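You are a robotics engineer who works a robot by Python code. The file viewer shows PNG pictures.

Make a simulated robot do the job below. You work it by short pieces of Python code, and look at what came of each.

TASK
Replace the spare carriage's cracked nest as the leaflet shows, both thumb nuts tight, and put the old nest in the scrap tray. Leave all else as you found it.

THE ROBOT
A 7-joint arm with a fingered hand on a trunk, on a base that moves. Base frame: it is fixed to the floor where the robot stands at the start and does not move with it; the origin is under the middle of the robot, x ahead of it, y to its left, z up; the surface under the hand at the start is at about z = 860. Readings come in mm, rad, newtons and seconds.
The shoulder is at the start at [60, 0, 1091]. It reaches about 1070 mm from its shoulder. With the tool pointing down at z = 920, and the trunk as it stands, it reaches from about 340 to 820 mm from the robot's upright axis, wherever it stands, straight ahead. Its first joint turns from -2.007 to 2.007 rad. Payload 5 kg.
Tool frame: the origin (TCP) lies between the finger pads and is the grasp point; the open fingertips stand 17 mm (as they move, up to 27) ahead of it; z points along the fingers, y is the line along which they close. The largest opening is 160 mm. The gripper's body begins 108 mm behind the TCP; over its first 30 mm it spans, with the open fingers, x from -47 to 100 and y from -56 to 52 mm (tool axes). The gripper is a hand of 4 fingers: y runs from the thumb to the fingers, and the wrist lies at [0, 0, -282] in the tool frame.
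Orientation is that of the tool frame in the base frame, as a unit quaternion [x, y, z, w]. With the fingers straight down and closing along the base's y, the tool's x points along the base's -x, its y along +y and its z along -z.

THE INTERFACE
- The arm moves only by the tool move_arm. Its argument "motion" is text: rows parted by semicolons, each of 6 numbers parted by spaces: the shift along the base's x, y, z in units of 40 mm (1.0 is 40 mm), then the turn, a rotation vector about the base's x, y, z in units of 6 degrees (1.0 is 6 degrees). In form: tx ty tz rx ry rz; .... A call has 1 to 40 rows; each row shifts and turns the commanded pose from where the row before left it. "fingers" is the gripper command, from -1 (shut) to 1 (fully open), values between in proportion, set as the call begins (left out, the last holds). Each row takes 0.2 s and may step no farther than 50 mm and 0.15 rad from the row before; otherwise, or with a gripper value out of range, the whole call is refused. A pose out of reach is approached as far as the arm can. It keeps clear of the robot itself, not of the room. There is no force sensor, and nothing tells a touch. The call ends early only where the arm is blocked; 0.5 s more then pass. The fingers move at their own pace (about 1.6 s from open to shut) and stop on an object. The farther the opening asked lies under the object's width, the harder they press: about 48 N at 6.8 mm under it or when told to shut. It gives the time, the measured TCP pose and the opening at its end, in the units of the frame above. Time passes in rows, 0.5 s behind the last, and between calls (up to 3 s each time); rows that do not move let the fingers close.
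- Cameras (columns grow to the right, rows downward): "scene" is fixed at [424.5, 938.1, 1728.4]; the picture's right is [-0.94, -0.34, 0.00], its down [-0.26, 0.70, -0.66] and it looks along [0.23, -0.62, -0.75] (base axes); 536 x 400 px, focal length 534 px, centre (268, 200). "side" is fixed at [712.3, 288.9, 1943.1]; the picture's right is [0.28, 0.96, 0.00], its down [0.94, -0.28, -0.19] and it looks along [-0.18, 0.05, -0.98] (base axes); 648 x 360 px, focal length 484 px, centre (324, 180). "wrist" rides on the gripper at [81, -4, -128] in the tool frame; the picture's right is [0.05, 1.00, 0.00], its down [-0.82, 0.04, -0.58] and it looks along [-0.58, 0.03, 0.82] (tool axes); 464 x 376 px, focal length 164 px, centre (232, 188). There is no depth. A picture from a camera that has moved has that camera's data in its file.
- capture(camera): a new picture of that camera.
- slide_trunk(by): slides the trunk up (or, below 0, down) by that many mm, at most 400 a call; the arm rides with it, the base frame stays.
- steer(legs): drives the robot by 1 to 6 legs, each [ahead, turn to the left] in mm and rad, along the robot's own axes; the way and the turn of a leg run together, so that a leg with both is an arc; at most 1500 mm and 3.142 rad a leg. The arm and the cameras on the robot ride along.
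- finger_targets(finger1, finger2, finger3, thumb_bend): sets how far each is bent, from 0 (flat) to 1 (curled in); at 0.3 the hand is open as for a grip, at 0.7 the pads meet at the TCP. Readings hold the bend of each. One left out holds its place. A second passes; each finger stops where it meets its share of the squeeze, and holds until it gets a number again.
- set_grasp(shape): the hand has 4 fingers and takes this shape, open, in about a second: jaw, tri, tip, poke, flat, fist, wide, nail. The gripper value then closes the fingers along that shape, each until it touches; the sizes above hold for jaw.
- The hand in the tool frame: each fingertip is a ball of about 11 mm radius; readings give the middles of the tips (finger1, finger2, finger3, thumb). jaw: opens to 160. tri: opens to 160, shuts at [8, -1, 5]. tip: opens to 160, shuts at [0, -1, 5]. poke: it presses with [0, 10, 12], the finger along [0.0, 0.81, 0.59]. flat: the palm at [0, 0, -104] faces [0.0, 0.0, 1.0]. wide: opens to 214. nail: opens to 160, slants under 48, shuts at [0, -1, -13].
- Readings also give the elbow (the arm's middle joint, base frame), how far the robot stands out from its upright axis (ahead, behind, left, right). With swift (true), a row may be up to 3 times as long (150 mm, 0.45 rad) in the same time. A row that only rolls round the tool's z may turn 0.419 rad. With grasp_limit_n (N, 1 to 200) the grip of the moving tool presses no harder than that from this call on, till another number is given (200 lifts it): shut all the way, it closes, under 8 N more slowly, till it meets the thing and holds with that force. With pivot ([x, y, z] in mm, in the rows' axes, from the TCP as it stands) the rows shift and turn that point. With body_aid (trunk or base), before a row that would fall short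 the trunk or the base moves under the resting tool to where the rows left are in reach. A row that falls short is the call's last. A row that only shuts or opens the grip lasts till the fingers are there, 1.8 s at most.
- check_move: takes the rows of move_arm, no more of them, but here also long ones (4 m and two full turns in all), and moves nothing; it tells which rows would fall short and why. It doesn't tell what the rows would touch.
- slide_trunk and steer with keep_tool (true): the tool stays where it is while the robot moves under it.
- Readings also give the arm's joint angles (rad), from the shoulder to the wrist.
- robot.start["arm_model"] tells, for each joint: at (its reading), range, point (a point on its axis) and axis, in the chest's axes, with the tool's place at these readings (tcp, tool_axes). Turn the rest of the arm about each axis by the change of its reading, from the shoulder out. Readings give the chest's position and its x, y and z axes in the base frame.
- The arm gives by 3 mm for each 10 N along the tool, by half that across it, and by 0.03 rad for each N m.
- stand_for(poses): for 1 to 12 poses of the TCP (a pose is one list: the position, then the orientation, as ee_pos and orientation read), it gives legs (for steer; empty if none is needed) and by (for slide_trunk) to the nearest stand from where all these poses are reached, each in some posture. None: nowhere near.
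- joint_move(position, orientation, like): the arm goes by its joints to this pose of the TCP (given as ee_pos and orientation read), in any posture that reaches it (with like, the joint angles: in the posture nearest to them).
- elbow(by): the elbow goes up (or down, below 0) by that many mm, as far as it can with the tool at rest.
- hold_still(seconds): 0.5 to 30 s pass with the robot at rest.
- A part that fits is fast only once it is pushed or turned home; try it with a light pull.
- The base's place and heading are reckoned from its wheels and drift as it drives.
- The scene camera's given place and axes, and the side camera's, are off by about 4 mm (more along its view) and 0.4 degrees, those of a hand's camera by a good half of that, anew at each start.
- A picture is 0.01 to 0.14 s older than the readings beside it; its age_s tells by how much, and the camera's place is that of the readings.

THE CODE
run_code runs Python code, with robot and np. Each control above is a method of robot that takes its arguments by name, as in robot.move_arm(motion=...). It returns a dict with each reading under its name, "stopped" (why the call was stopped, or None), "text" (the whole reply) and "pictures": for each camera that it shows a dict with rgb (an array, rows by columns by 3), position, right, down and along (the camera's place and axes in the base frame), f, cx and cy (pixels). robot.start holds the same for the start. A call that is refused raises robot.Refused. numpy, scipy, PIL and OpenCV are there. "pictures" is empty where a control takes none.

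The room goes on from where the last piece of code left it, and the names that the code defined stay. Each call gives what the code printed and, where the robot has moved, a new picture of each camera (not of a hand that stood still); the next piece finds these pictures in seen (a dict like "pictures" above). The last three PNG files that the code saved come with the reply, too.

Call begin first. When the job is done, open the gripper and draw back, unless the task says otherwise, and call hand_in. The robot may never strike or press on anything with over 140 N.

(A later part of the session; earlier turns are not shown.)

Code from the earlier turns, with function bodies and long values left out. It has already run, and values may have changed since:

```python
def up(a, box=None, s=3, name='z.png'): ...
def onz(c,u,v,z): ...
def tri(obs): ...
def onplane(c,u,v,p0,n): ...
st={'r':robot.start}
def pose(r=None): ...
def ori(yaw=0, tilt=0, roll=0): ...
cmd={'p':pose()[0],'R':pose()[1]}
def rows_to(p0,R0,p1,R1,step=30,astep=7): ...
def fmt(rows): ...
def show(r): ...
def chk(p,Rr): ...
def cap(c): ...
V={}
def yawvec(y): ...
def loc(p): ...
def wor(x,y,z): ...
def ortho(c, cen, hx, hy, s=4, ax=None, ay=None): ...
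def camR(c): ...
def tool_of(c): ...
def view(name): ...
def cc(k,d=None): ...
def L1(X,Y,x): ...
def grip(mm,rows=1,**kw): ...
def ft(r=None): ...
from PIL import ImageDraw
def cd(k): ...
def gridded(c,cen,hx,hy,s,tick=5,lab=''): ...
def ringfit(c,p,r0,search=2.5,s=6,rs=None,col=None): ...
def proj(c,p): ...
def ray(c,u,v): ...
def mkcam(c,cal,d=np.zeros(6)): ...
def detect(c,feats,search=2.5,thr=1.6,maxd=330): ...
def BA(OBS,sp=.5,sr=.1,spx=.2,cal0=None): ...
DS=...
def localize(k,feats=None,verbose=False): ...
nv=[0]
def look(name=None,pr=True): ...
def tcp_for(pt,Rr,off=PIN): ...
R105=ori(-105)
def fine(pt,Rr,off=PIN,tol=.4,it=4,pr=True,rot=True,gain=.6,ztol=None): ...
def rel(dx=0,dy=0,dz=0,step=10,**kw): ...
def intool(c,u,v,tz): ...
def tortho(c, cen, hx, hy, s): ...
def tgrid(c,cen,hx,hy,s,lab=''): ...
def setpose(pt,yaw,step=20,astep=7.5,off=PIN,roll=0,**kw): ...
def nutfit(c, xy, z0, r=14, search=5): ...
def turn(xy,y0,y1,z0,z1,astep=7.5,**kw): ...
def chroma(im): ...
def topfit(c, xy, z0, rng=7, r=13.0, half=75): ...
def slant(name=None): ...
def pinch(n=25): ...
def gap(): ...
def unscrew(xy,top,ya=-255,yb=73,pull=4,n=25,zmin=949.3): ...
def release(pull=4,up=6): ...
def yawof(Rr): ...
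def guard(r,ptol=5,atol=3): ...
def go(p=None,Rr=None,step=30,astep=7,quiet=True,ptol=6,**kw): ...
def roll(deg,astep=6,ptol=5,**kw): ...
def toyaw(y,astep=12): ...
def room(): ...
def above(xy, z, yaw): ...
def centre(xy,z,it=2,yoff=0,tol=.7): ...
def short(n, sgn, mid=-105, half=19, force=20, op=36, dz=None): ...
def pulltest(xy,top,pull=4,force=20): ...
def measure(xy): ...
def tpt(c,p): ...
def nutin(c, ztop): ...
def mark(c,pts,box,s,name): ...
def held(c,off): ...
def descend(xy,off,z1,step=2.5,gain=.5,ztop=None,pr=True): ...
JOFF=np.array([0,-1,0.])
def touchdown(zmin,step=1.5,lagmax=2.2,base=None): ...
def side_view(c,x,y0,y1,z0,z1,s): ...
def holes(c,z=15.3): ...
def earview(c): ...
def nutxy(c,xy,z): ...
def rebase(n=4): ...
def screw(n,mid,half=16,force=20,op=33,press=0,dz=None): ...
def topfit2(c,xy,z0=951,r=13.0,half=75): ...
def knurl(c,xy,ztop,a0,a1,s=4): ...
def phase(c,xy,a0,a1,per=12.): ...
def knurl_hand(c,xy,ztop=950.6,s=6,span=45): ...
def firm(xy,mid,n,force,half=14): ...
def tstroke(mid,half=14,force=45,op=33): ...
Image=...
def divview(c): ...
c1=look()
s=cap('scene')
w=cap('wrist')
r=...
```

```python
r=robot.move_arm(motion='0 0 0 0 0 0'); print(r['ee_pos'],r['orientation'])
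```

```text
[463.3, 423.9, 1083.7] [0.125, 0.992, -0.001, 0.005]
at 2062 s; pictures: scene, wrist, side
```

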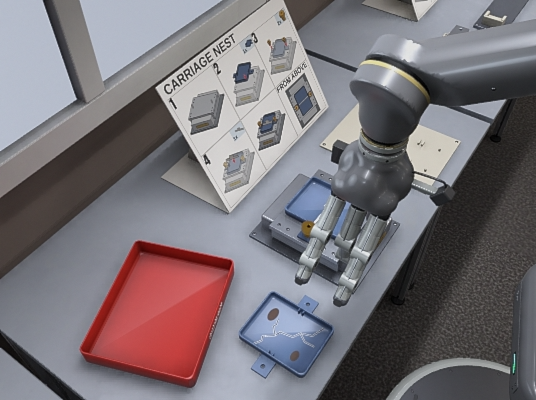

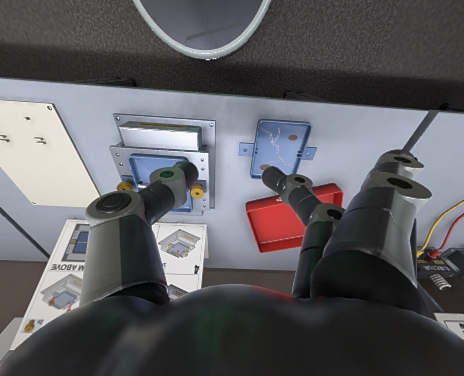

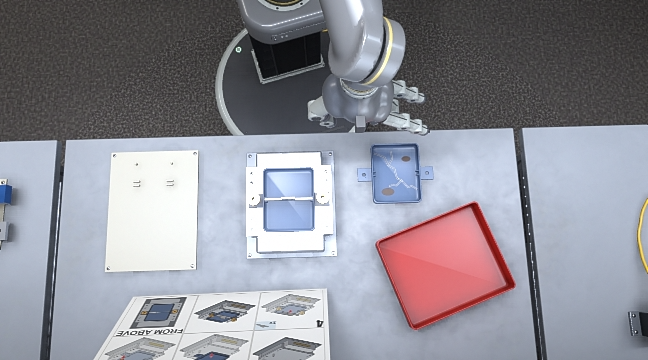

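```python
cmd['p'],cmd['R']=pose(r); st['yaw']=yawof(cmd['R']); print(st['yaw'])
def look(name=None,pr=True):
    nv[0]+=1; name='v%d'%nv[0]
    r=robot.capture(camera='wrist'); c=dict(r['pictures']['wrist']); c['cp'],c['cR']=cmd['p'].copy(),cmd['R']; V[name]=c
    DS[name]=np.zeros(6); c2=cd(name); c2['name']=name
    if pr: print(name,'tcp loc',loc(c2['tp']),'-cmd',c2['tp']-cmd['p'],'rot',np.degrees((c2['tR']*cmd['R'].inv()).as_rotvec()))
    return c2
r=robot.set_grasp(shape='jaw'); print(r['opening'])
go(wor(-20,240,1020),ori(-15),step=20)
cn=look()
Image.fromarray(gridded(cn,wor(-64.5,239.5,875),85,105,5,tick=5)).save('oldnest.png')
TC=np.array([771.,540.])
go([TC[0]+20,TC[1],1040],ori(5),step=20)
ct=look(); print(st['r']['text'])
def tgridw(c,cen,yaw,hx,hy,s):
    ax=np.array([np.cos(np.radians(yaw)),np.sin(np.radians(yaw)),0]); ay=np.cross([0,0,1],ax)
    im=Image.fromarray(ortho(c,cen,hx,hy,s,ax=ax,ay=ay)); d=ImageDraw.Draw(im)
    for x in np.arange(-(hx//10)*10,hx,10):
        Y=(hx-x)*s; d.line([(0,Y),(8,Y)],fill=(0,0,0)); d.line([(im.width-8,Y),(im.width,Y)],fill=(0,0,0)); d.text((10,Y-5),'%d'%x,fill=(0,0,0))
    for y in np.arange(-(hy//10)*10,hy,10):
        X=(hy-y)*s; d.line([(X,0),(X,8)],fill=(0,0,0)); d.line([(X,im.height-8),(X,im.height)],fill=(0,0,0)); d.text((X-8,10),'%d'%y,fill=(0,0,0))
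    return im
tgridw(ct,[*TC,897],5,120,140,4).save('tray.png')
```

```text
-14.363543082084773
159.5
v472 tcp loc [ -21.01  241.73 1018.48] -cmd [-0.53  1.93 -1.52] rot [0.03 0.15 0.13]
v473 tcp loc [ 160.51  334.33 1039.38] -cmd [-1.83  0.39 -0.62] rot [ 0.21 -0.03  0.17]
time_s: 2067.4
ee_pos: [788.1, 539.2, 1038.0]
orientation: [-0.043, 0.999, 0.001, 0.0]
opening: 160.2
shape: jaw
bend: [0.29, 0.3, 0.3, 0.3]
fingertips: [[29.9, 91.7, 6.3], [-0.2, 90.3, 7.3], [-30.1, 91.4, 5.8], [0.2, -92.3, 3.9]]
joint angles: [-0.105, 0.89, 0.257, 0.757, -0.773, 1.829, -1.948]
elbow: [408.5, 435.0, 1304.5]
joints allow a turn about the tool's z of: [5.236, -1.047]
trunk travel left (down, up): [-700.0, 290.0]
robot x, y, heading: [27.1, 389.3, 0.009]
stands out: [820.0, 302.0, 345.0, 345.0]
chest position: [26.8, 388.7, 1091.5]
chest axes: [[1.0, 0.0069, 0.0001], [-0.0069, 1.0, 0.0001], [-0.0001, -0.0001, 1.0]]
at 2067 s; pictures: scene, wrist, side, oldnest.png, tray.png
```

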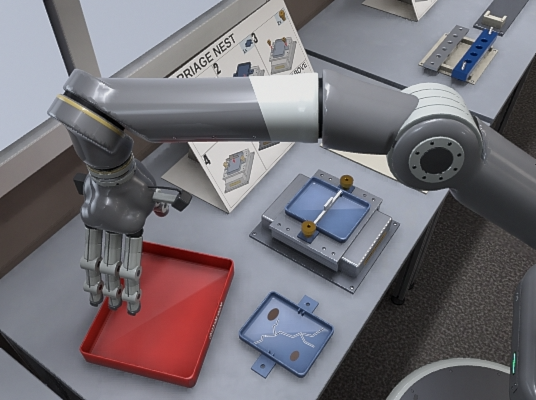

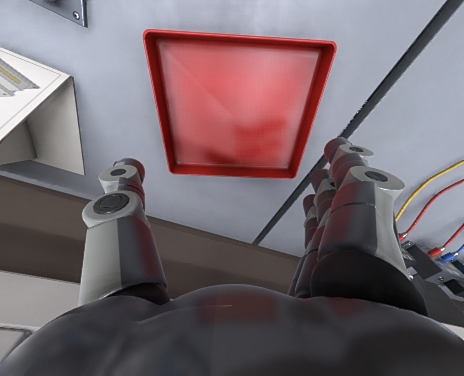

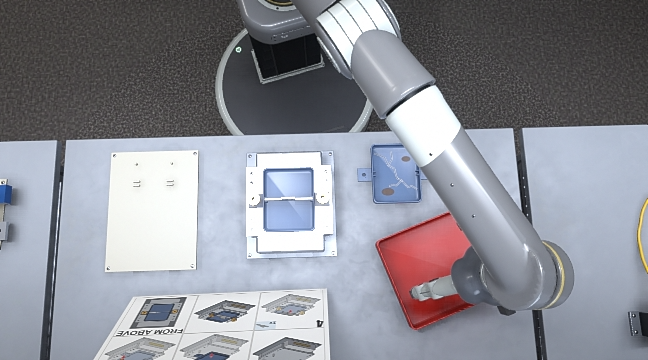

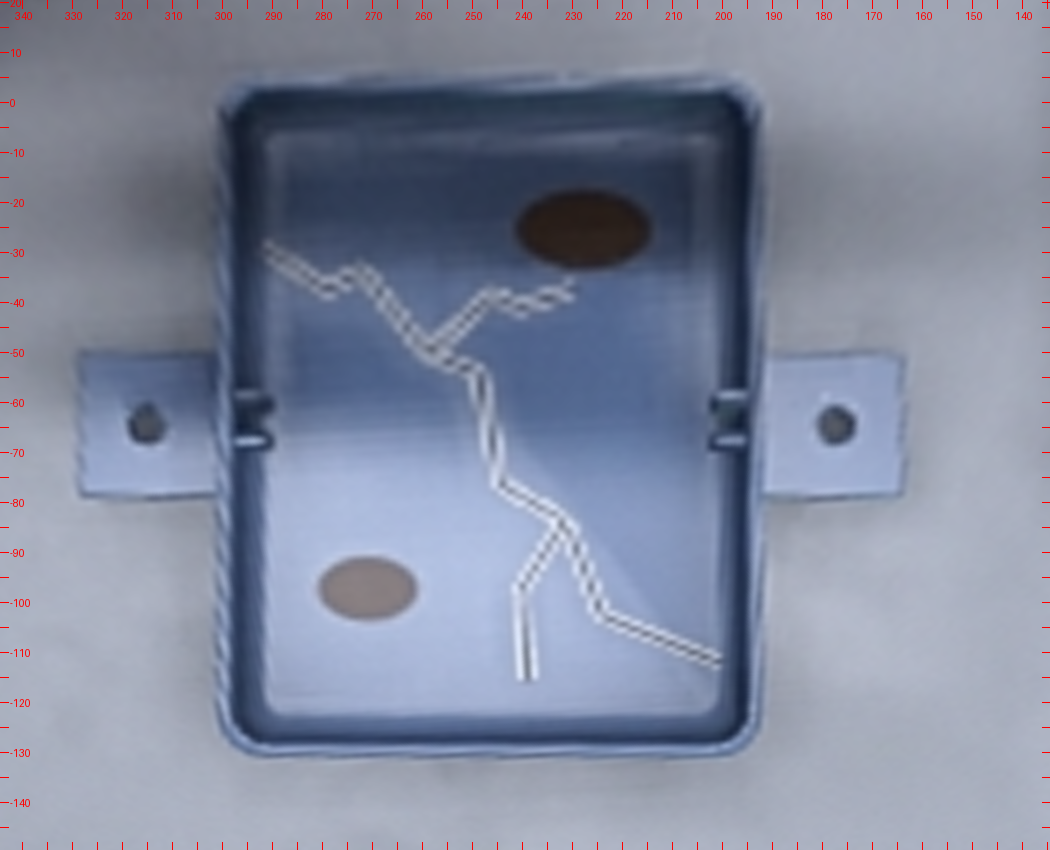

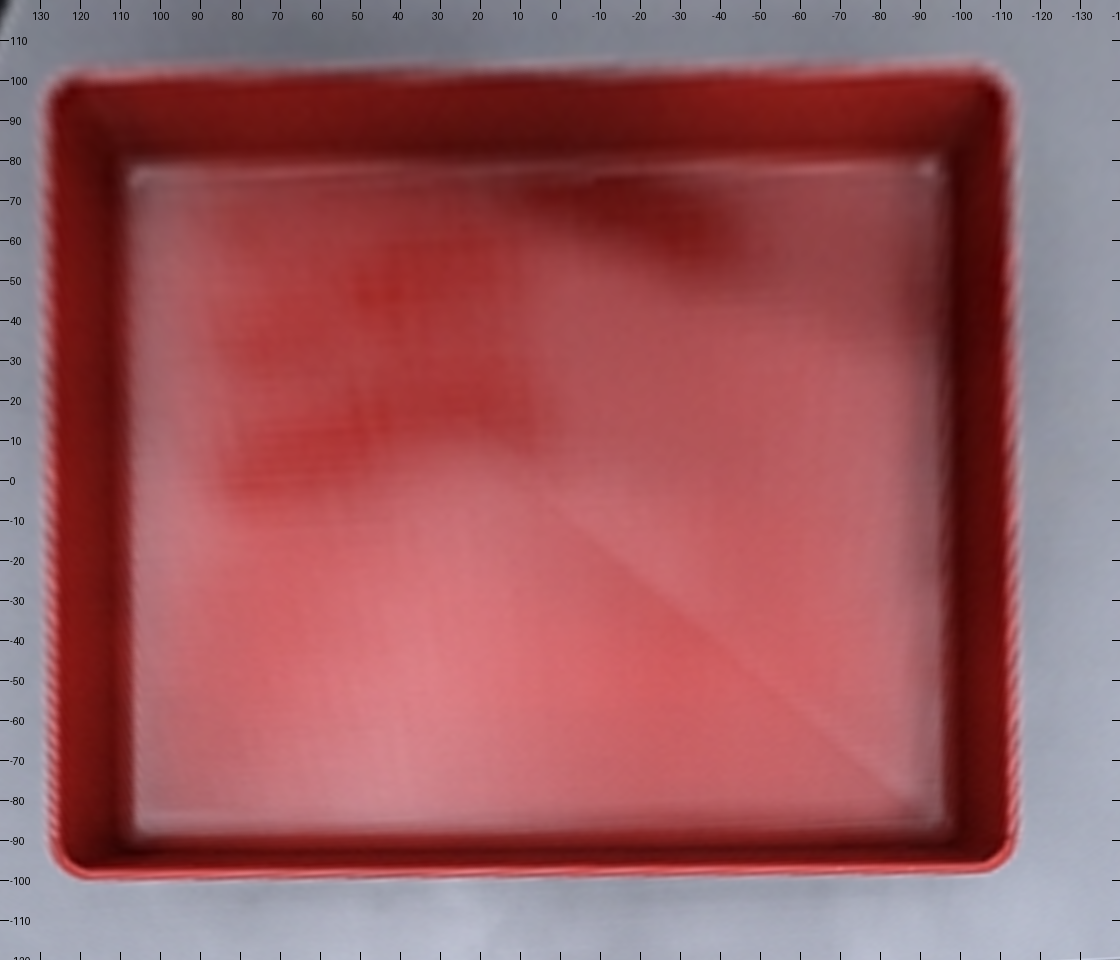

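```python
TC=np.array([772.9,547.2]); ON=np.array([-62.9,246.3])
go(wor(*ON,1020),ori(-15),step=25)
toyaw(-105); grip(150,grasp_limit_n=20)
go(tcp_for(wor(*ON,940),R105,JOFF),R105,step=12)
c=fine(wor(*ON,912),R105,JOFF,tol=1.0,it=0)
go(tcp_for(wor(*ON,912),R105,JOFF),R105,step=8)
c=fine(wor(*ON,912),R105,JOFF,tol=.8,it=2)
zt=c['tp'][2]-876
Image.fromarray(tgrid(c,[0,0,zt],100,110,4.5)).save('grip.png'); print(zt,st['r']['fingertips'])
```

```text
v474 err(ex,ey,z) [  2.8    0.02 -25.03] rot [ 0.11 -0.25 -0.16]
  v475 err(ex,ey,z) [0.92 0.97 1.34] rot [ 0.07 -0.22 -0.16]
  v476 err(ex,ey,z) [ 0.03 -1.29  0.44] rot [-0.08 -0.22 -0.12]
  v477 err(ex,ey,z) [1.4  0.09 0.32] rot [ 0.09 -0.2  -0.11]
35.68057337702146 [[30.3, 86.2, 5.8], [-0.4, 86.4, 6.0], [-29.8, 84.9, 4.9], [0.2, -86.7, 3.8]]
at 2077 s; pictures: scene, wrist, side, grip.png
```

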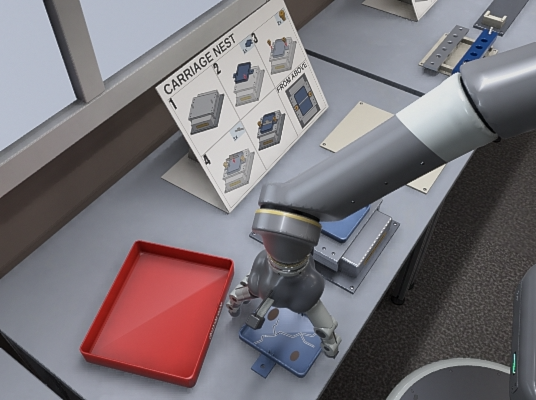

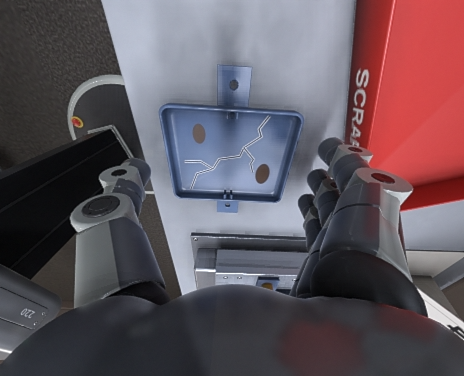

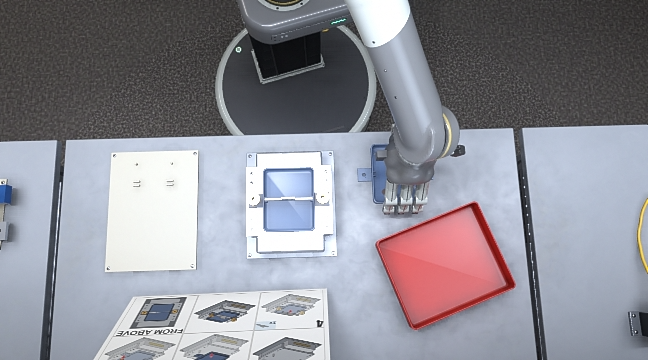

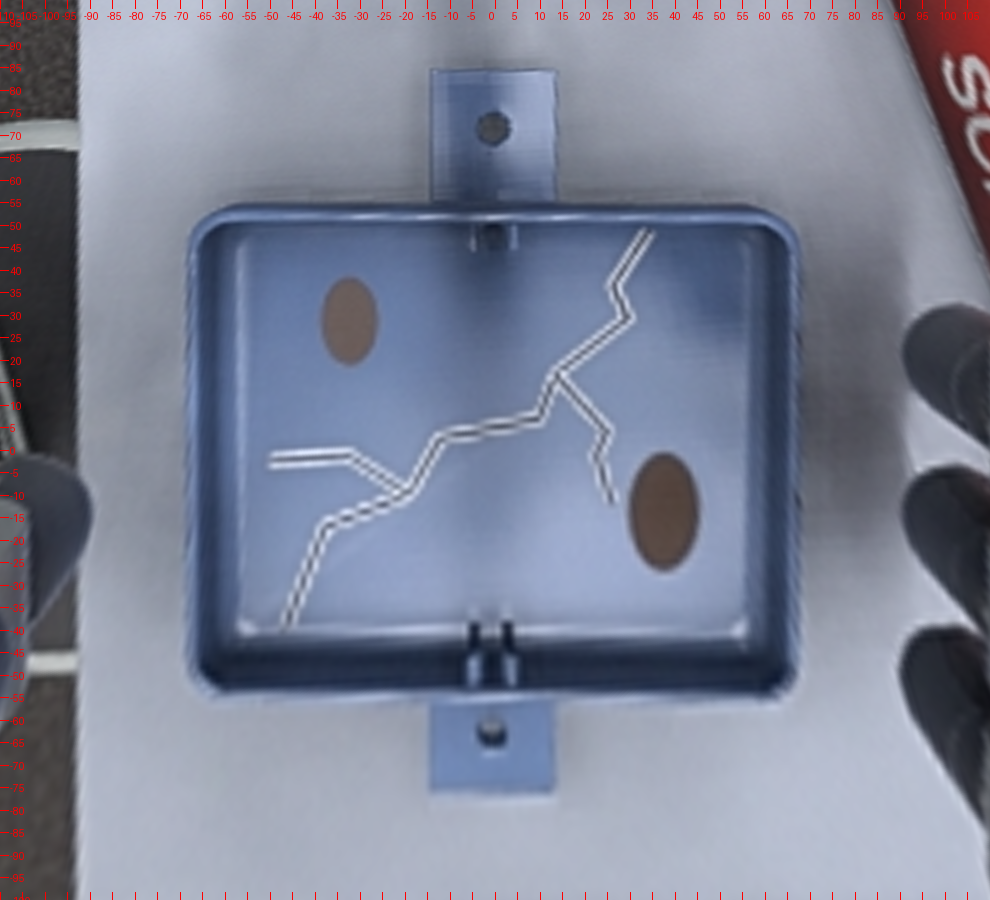

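```python
rel(dz=-20,step=6); c=look()
z=(c['tp'][2]+st['r']['ee_pos'][2])/2
rel(dz=882-z,step=4); c=look()
z=(c['tp'][2]+st['r']['ee_pos'][2])/2; print(z)
rel(dz=879.8-z,step=2); c=look(); print(st['r']['ee_pos'])
a=tgrid(c,[0,0,c['tp'][2]-876],95,100,3)
grip(0,grasp_limit_n=20); print(st['r']['opening'],st['r']['fingertips'],st['r']['ee_pos'])
rel(dz=6,step=2); rel(dz=14,step=4); c=look(); print(st['r']['opening'],st['r']['fingertips'])
b=tgrid(c,[0,0,3.5],95,100,3)
Image.fromarray(np.hstack([a,b])).save('grip.png')
```

```text
v478 tcp loc [-63.51 246.14 891.67] -cmd [-2.1  0.6 -1.4] rot [0.   0.24 0.15]
v479 tcp loc [-62.13 247.34 882.67] -cmd [-0.45  1.4  -1.01] rot [-0.01  0.22  0.09]
882.7872098166658
v480 tcp loc [-62.99 247.04 878.24] -cmd [-1.36  1.33 -2.46] rot [-0.07  0.14  0.17]
[551.3, 512.4, 878.3]
131.6 [[29.9, 73.6, 6.1], [0.8, 73.9, 7.0], [-30.2, 74.8, 6.5], [-0.2, -80.2, 3.5]] [551.0, 512.4, 878.4]
v481 tcp loc [-64.31 247.63 899.12] -cmd [-2.49  2.24 -1.58] rot [ 0.04  0.24 -0.05]
128.5 [[29.9, 73.6, 6.1], [0.2, 73.7, 5.6], [-30.5, 74.7, 6.2], [0.5, -80.2, 5.4]]
at 2084 s; pictures: scene, wrist, side, grip.png
```

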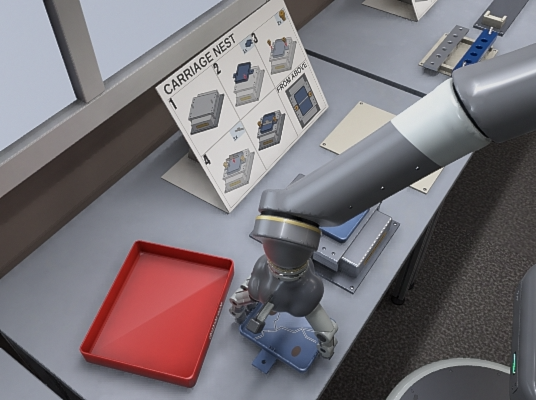

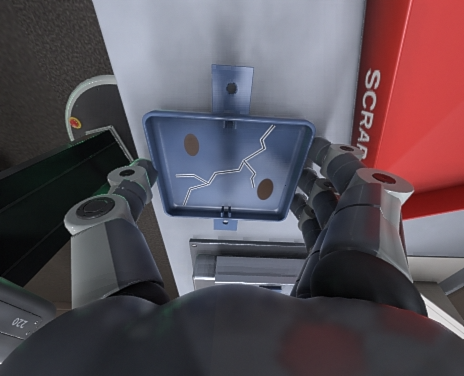

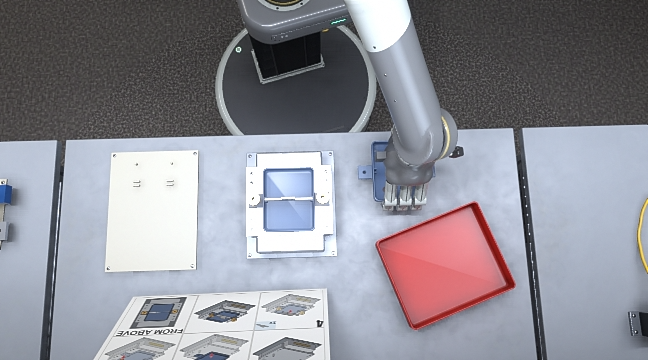

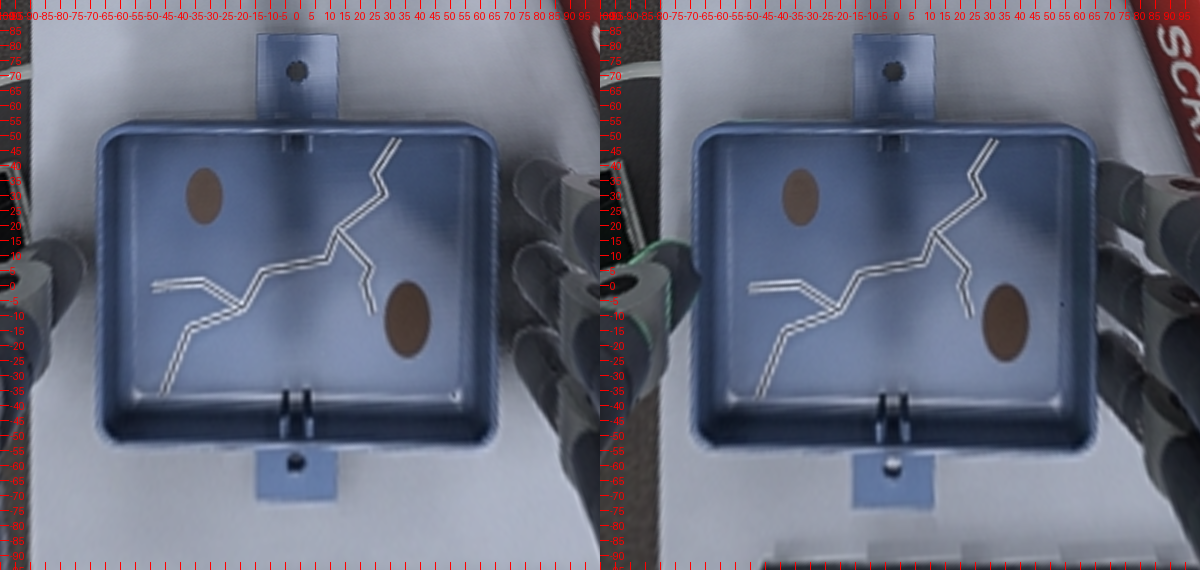

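```python
rel(dz=62,step=8)
go([640,530,962],None,step=10)
toyaw(5.4,astep=5)
RT=ori(5.4); NOFF=np.array([0,-2.,0])
go(tcp_for([*TC,945],RT,NOFF),RT,step=10,ptol=7)
c=look(); print(st['r']['opening'],st['r']['joint angles'])
a=tgrid(c,[0,0,3.5],120,135,3); b=tgrid(c,[0,0,c['tp'][2]-897],120,135,3)
Image.fromarray(np.hstack([a,b])).save('grip.png')
```

```text
v482 tcp loc [141.89 337.83 944.46] -cmd [-0.62 -0.6  -0.54] rot [ 0.24 -0.   -0.06]
127.2 [-0.019, 0.887, 0.405, 1.045, -0.759, 1.506, -1.714]
at 2096 s; pictures: scene, wrist, side, grip.png
```

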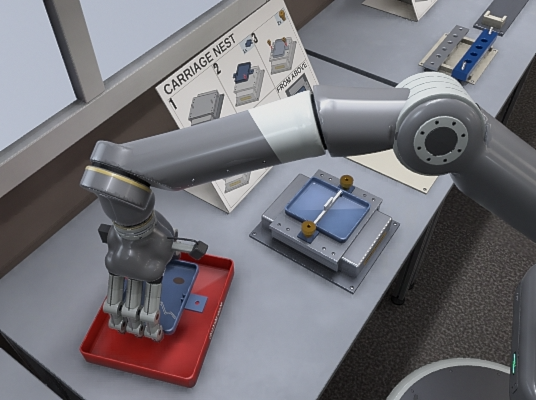

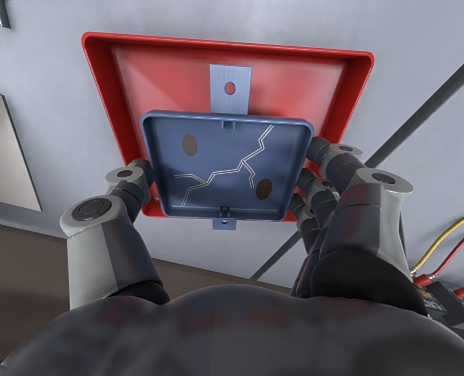

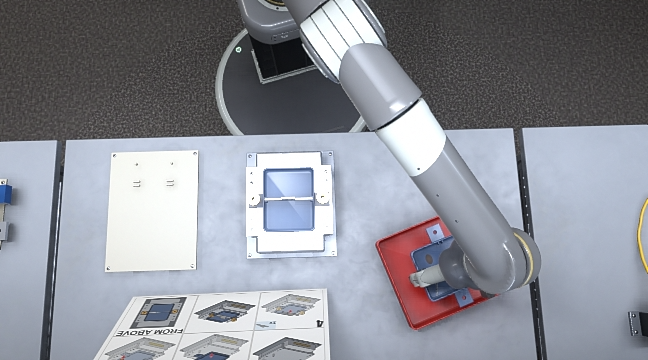

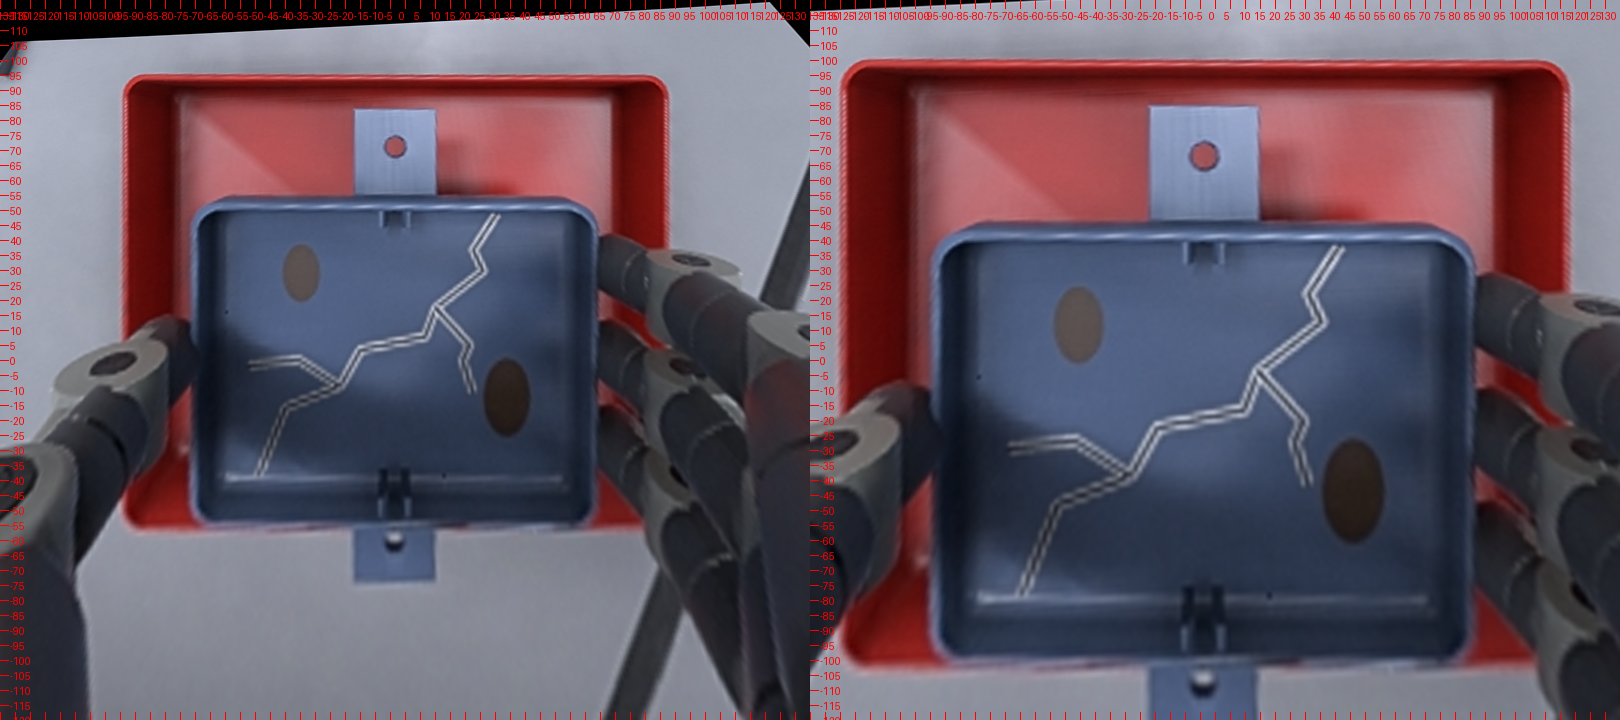

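```python
rel(dz=-30,step=6); c=look(); a=tgrid(c,[0,0,c['tp'][2]-897],120,135,3)
rel(dz=-(cmd['p'][2]-892),step=4); c=look(); b=tgrid(c,[0,0,c['tp'][2]-897],120,135,3)
c=touchdown(877.5,step=1.5,lagmax=2.0)
print(st['r']['ee_pos'],st['r']['opening'],st['r']['fingertips'])
Image.fromarray(np.hstack([a,b])).save('grip.png')
```

```text
v483 tcp loc [140.22 338.47 913.43] -cmd [-2.07  0.45 -1.57] rot [ 0.22  0.01 -0.  ]
v484 tcp loc [142.51 338.79 891.12] -cmd [ 0.23  0.18 -0.88] rot [ 0.26  0.02 -0.11]
  cmd 890.5 z 889.4 lag -1.1
  cmd 889.0 z 888.0 lag -1.0
  cmd 887.5 z 886.2 lag -1.3
  cmd 886.0 z 884.4 lag -1.6
  cmd 884.5 z 883.9 lag -0.6
  cmd 883.0 z 883.5 lag 0.5
  cmd 881.5 z 882.9 lag 1.4
[772.6, 550.3, 882.5] 126.8 [[30.6, 72.5, 6.5], [0.5, 71.9, 7.2], [-30.5, 73.4, 7.3], [-0.2, -80.7, 2.3]]
at 2102 s; pictures: scene, wrist, side, grip.png
```

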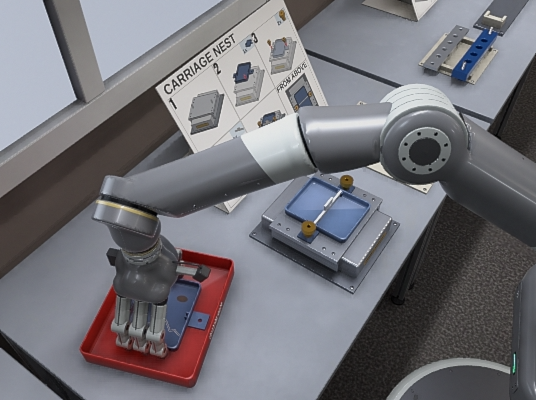

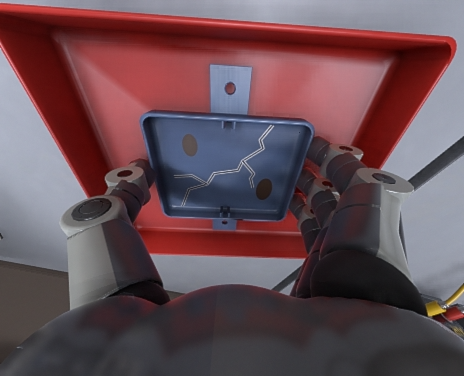

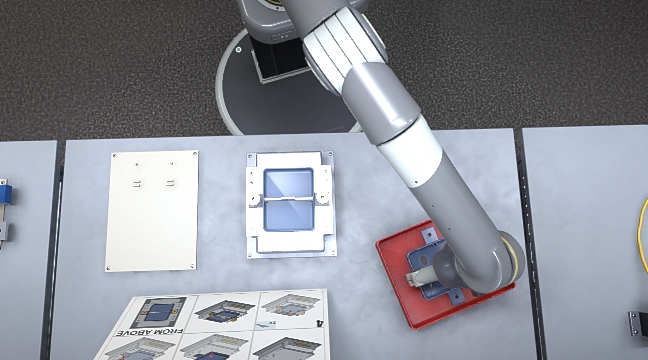

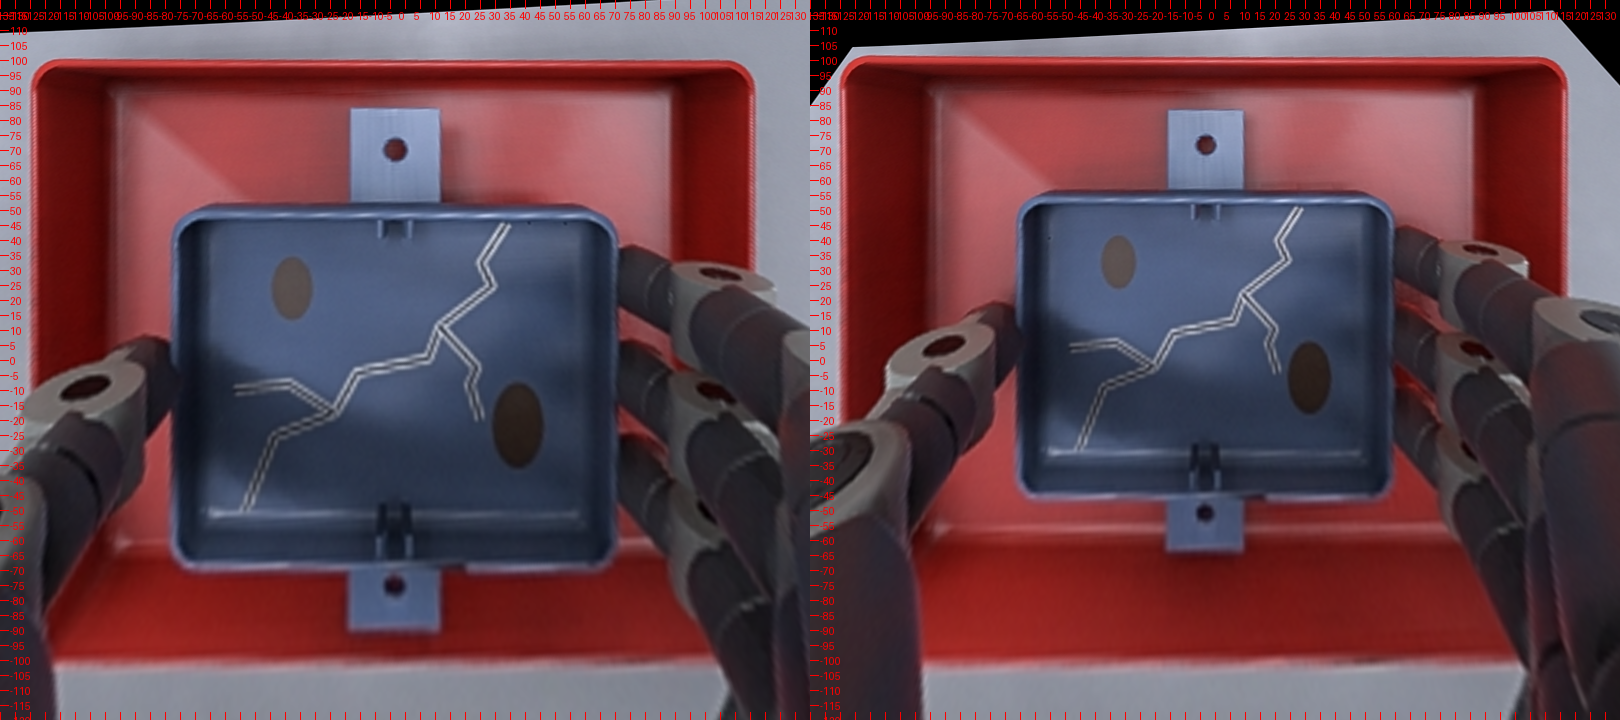

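```python
rel(dz=1.5,step=2)
grip(146,rows=4); print(st['r']['opening'],st['r']['fingertips'])
c=look(); a=tgrid(c,[0,0,c['tp'][2]-880],120,135,3)
rel(dz=20,step=4); rel(dz=60,step=10); rel(dz=60,step=15)
c=look()
tgridw(c,[*TC,897],5.4,120,140,3).save('tray.png'); Image.fromarray(a).save('grip.png')
```

```text
145.7 [[29.6, 83.7, 5.9], [0.1, 83.8, 6.0], [-30.2, 82.9, 6.8], [0.8, -86.1, 3.2]]
v492 tcp loc [140.67 339.71 883.22] -cmd [-1.31  1.54  0.22] rot [0.06 0.07 0.1 ]
v493 tcp loc [ 141.08  340.35 1023.02] -cmd [-0.75  2.05  0.02] rot [ 0.13 -0.14  0.08]
at 2109 s; pictures: scene, wrist, side, tray.png, grip.png
```

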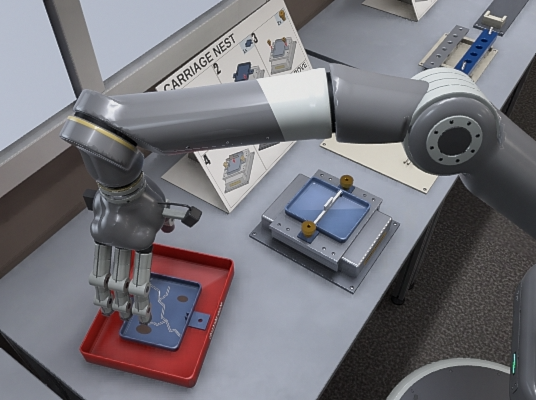

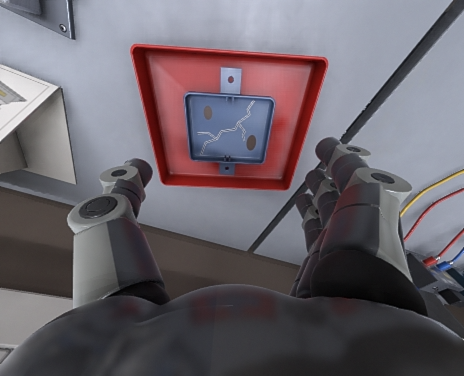

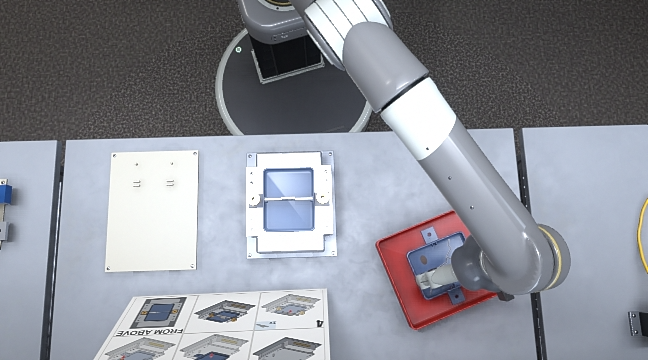

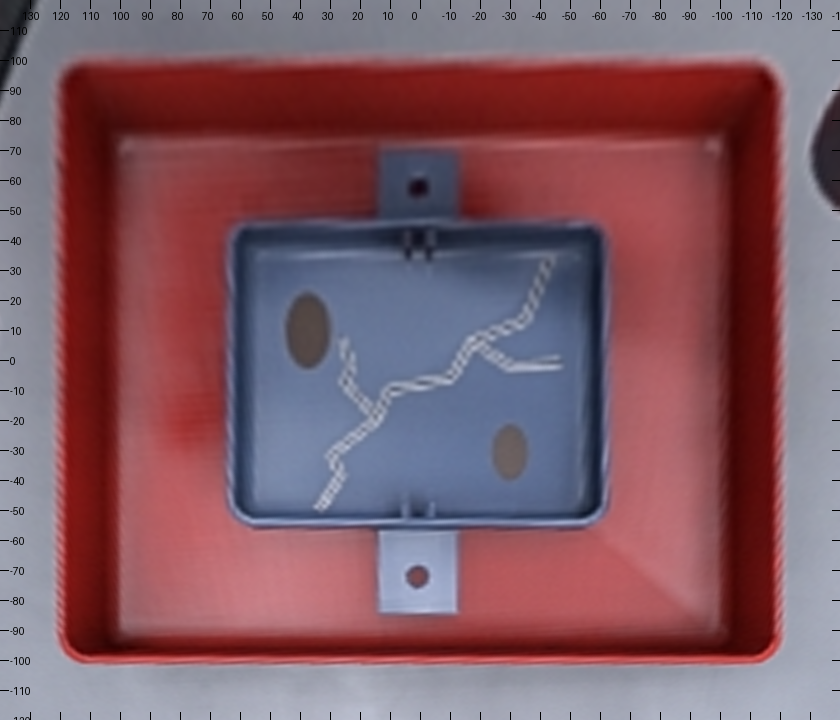

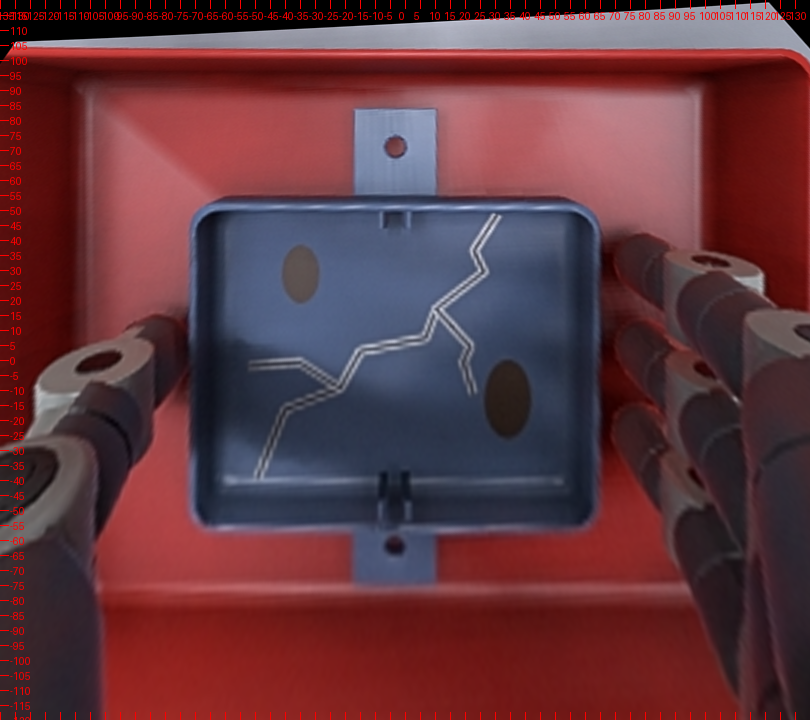

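```python
grip(160,grasp_limit_n=200)
go([600,560,1080],ori(0),step=20,ptol=8)
go([430,590,1120],ori(0),step=20,ptol=8)
r=robot.hold_still(seconds=3); print(r['text'])
for n in ('scene','side'):
    a=robot.start['pictures'][n]['rgb']; b=cap(n)['rgb']
    im=np.vstack([a,b]); Image.fromarray(im).resize((int(im.shape[1]*1.8),int(im.shape[0]*1.8)),Image.BICUBIC).save(n+'_cmp.png')
```

```text
time_s: 2117.4
ee_pos: [427.4, 590.0, 1119.3]
orientation: [-0.004, 1.0, 0.0, 0.002]
opening: 158.9
shape: jaw
bend: [0.3, 0.3, 0.3, 0.3]
fingertips: [[30.5, 90.7, 5.7], [-0.2, 89.9, 6.1], [-30.4, 91.4, 6.5], [0.8, -93.1, 4.7]]
joint angles: [0.049, -0.098, 0.541, 1.95, -0.393, 1.513, -1.534]
elbow: [83.5, 409.4, 1478.1]
trunk travel left (down, up): [-700.0, 290.0]
robot x, y, heading: [27.1, 389.3, 0.009]
stands out: [452.0, 302.0, 345.0, 345.0]
chest position: [27.4, 388.5, 1091.0]
chest axes: [[1.0, 0.007, 0.0], [-0.007, 1.0, -0.0001], [0.0, 0.0001, 1.0]]
at 2117 s; pictures: scene, wrist, side, scene_cmp.png, side_cmp.png
```

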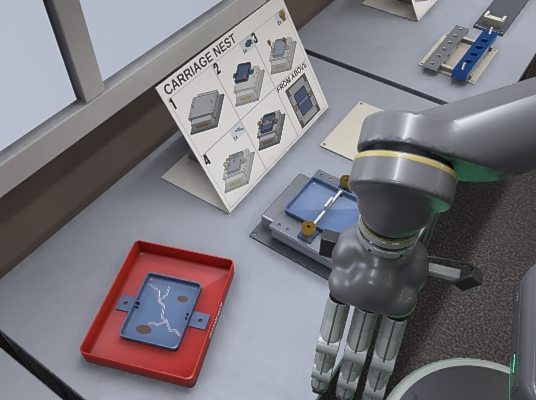

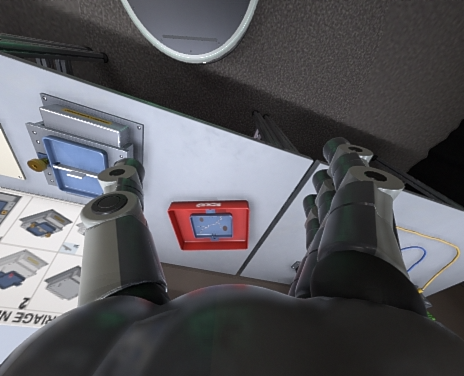

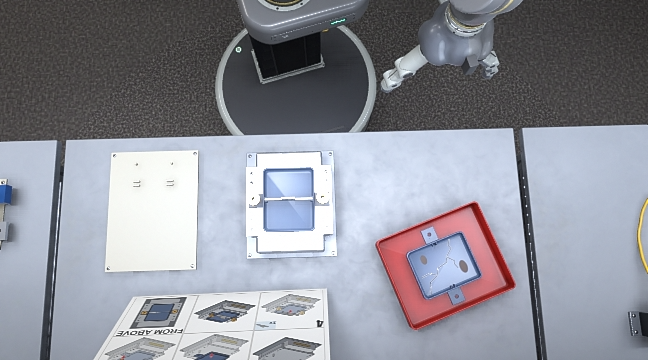

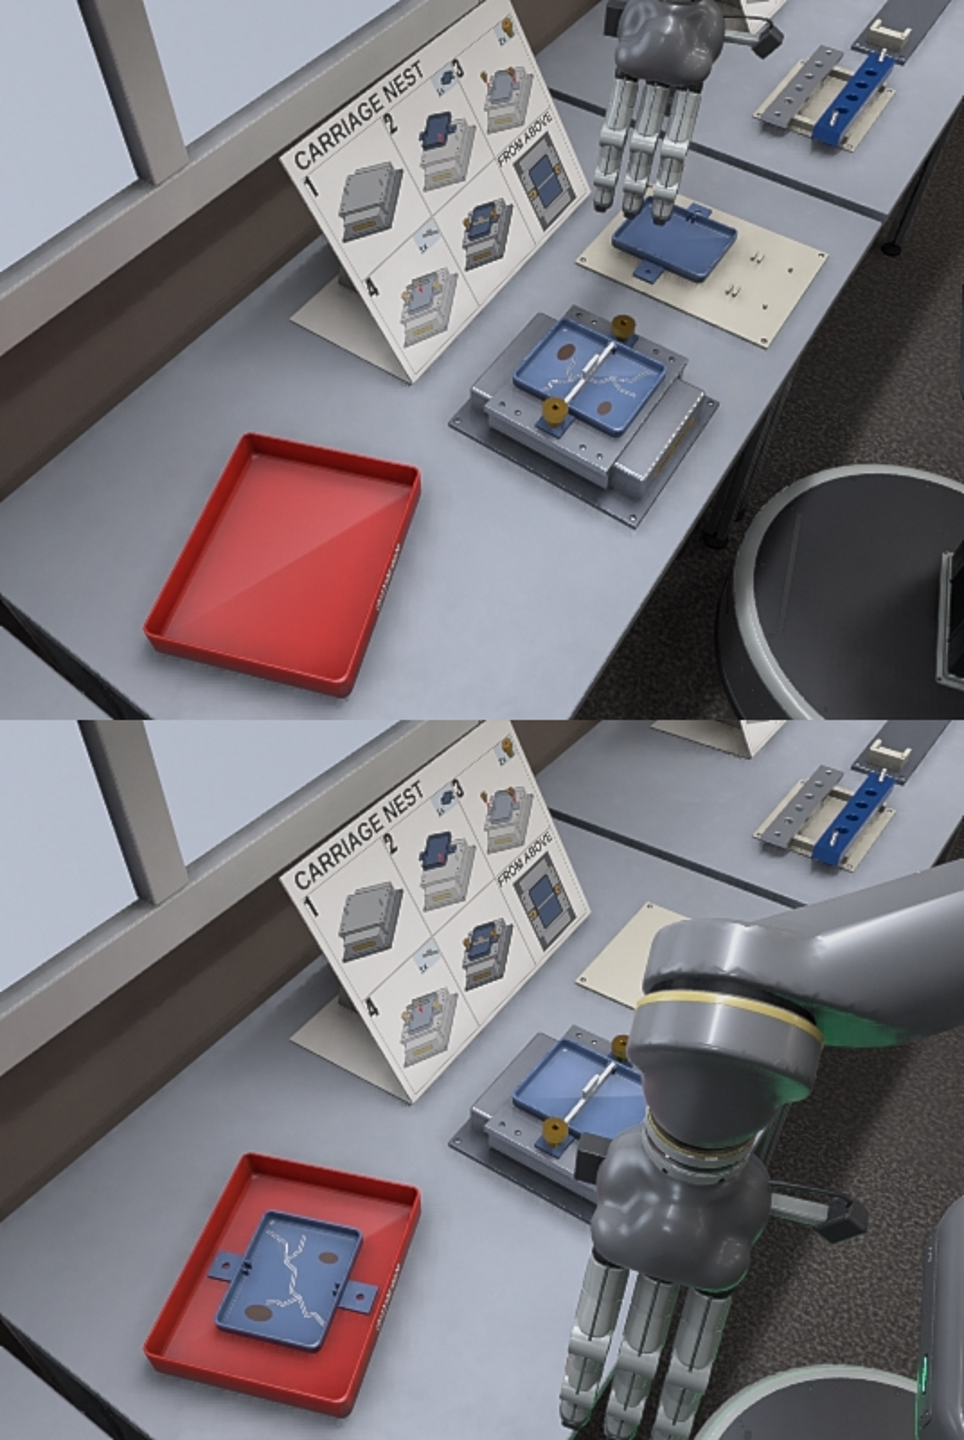

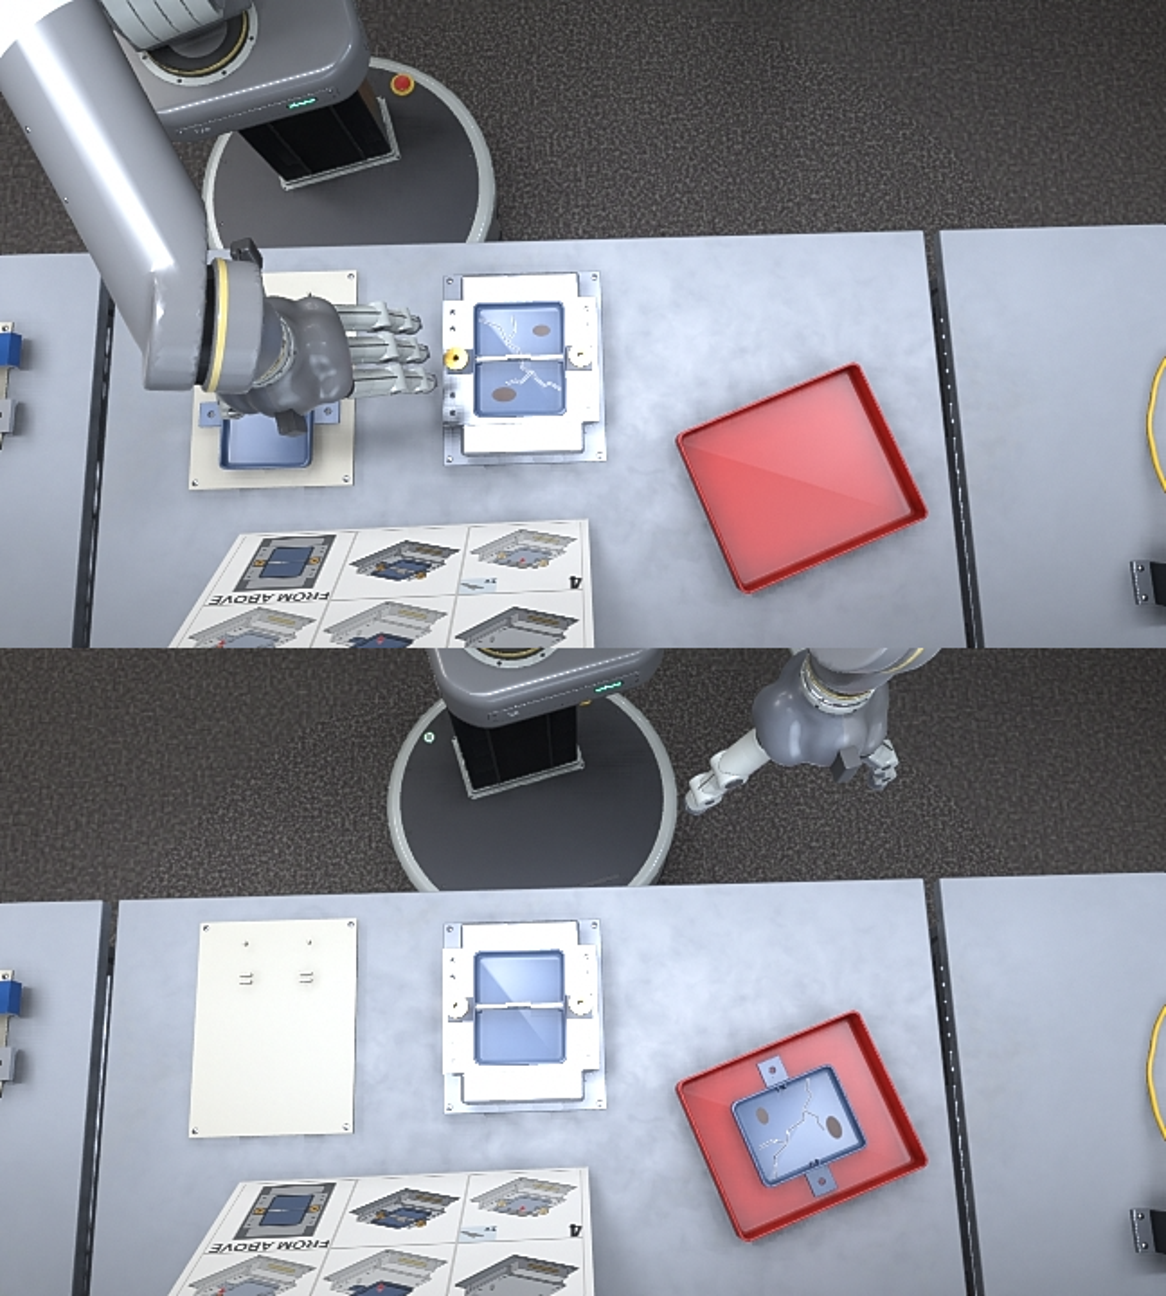

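Request:
hand_in()

```text
Handed in.
```

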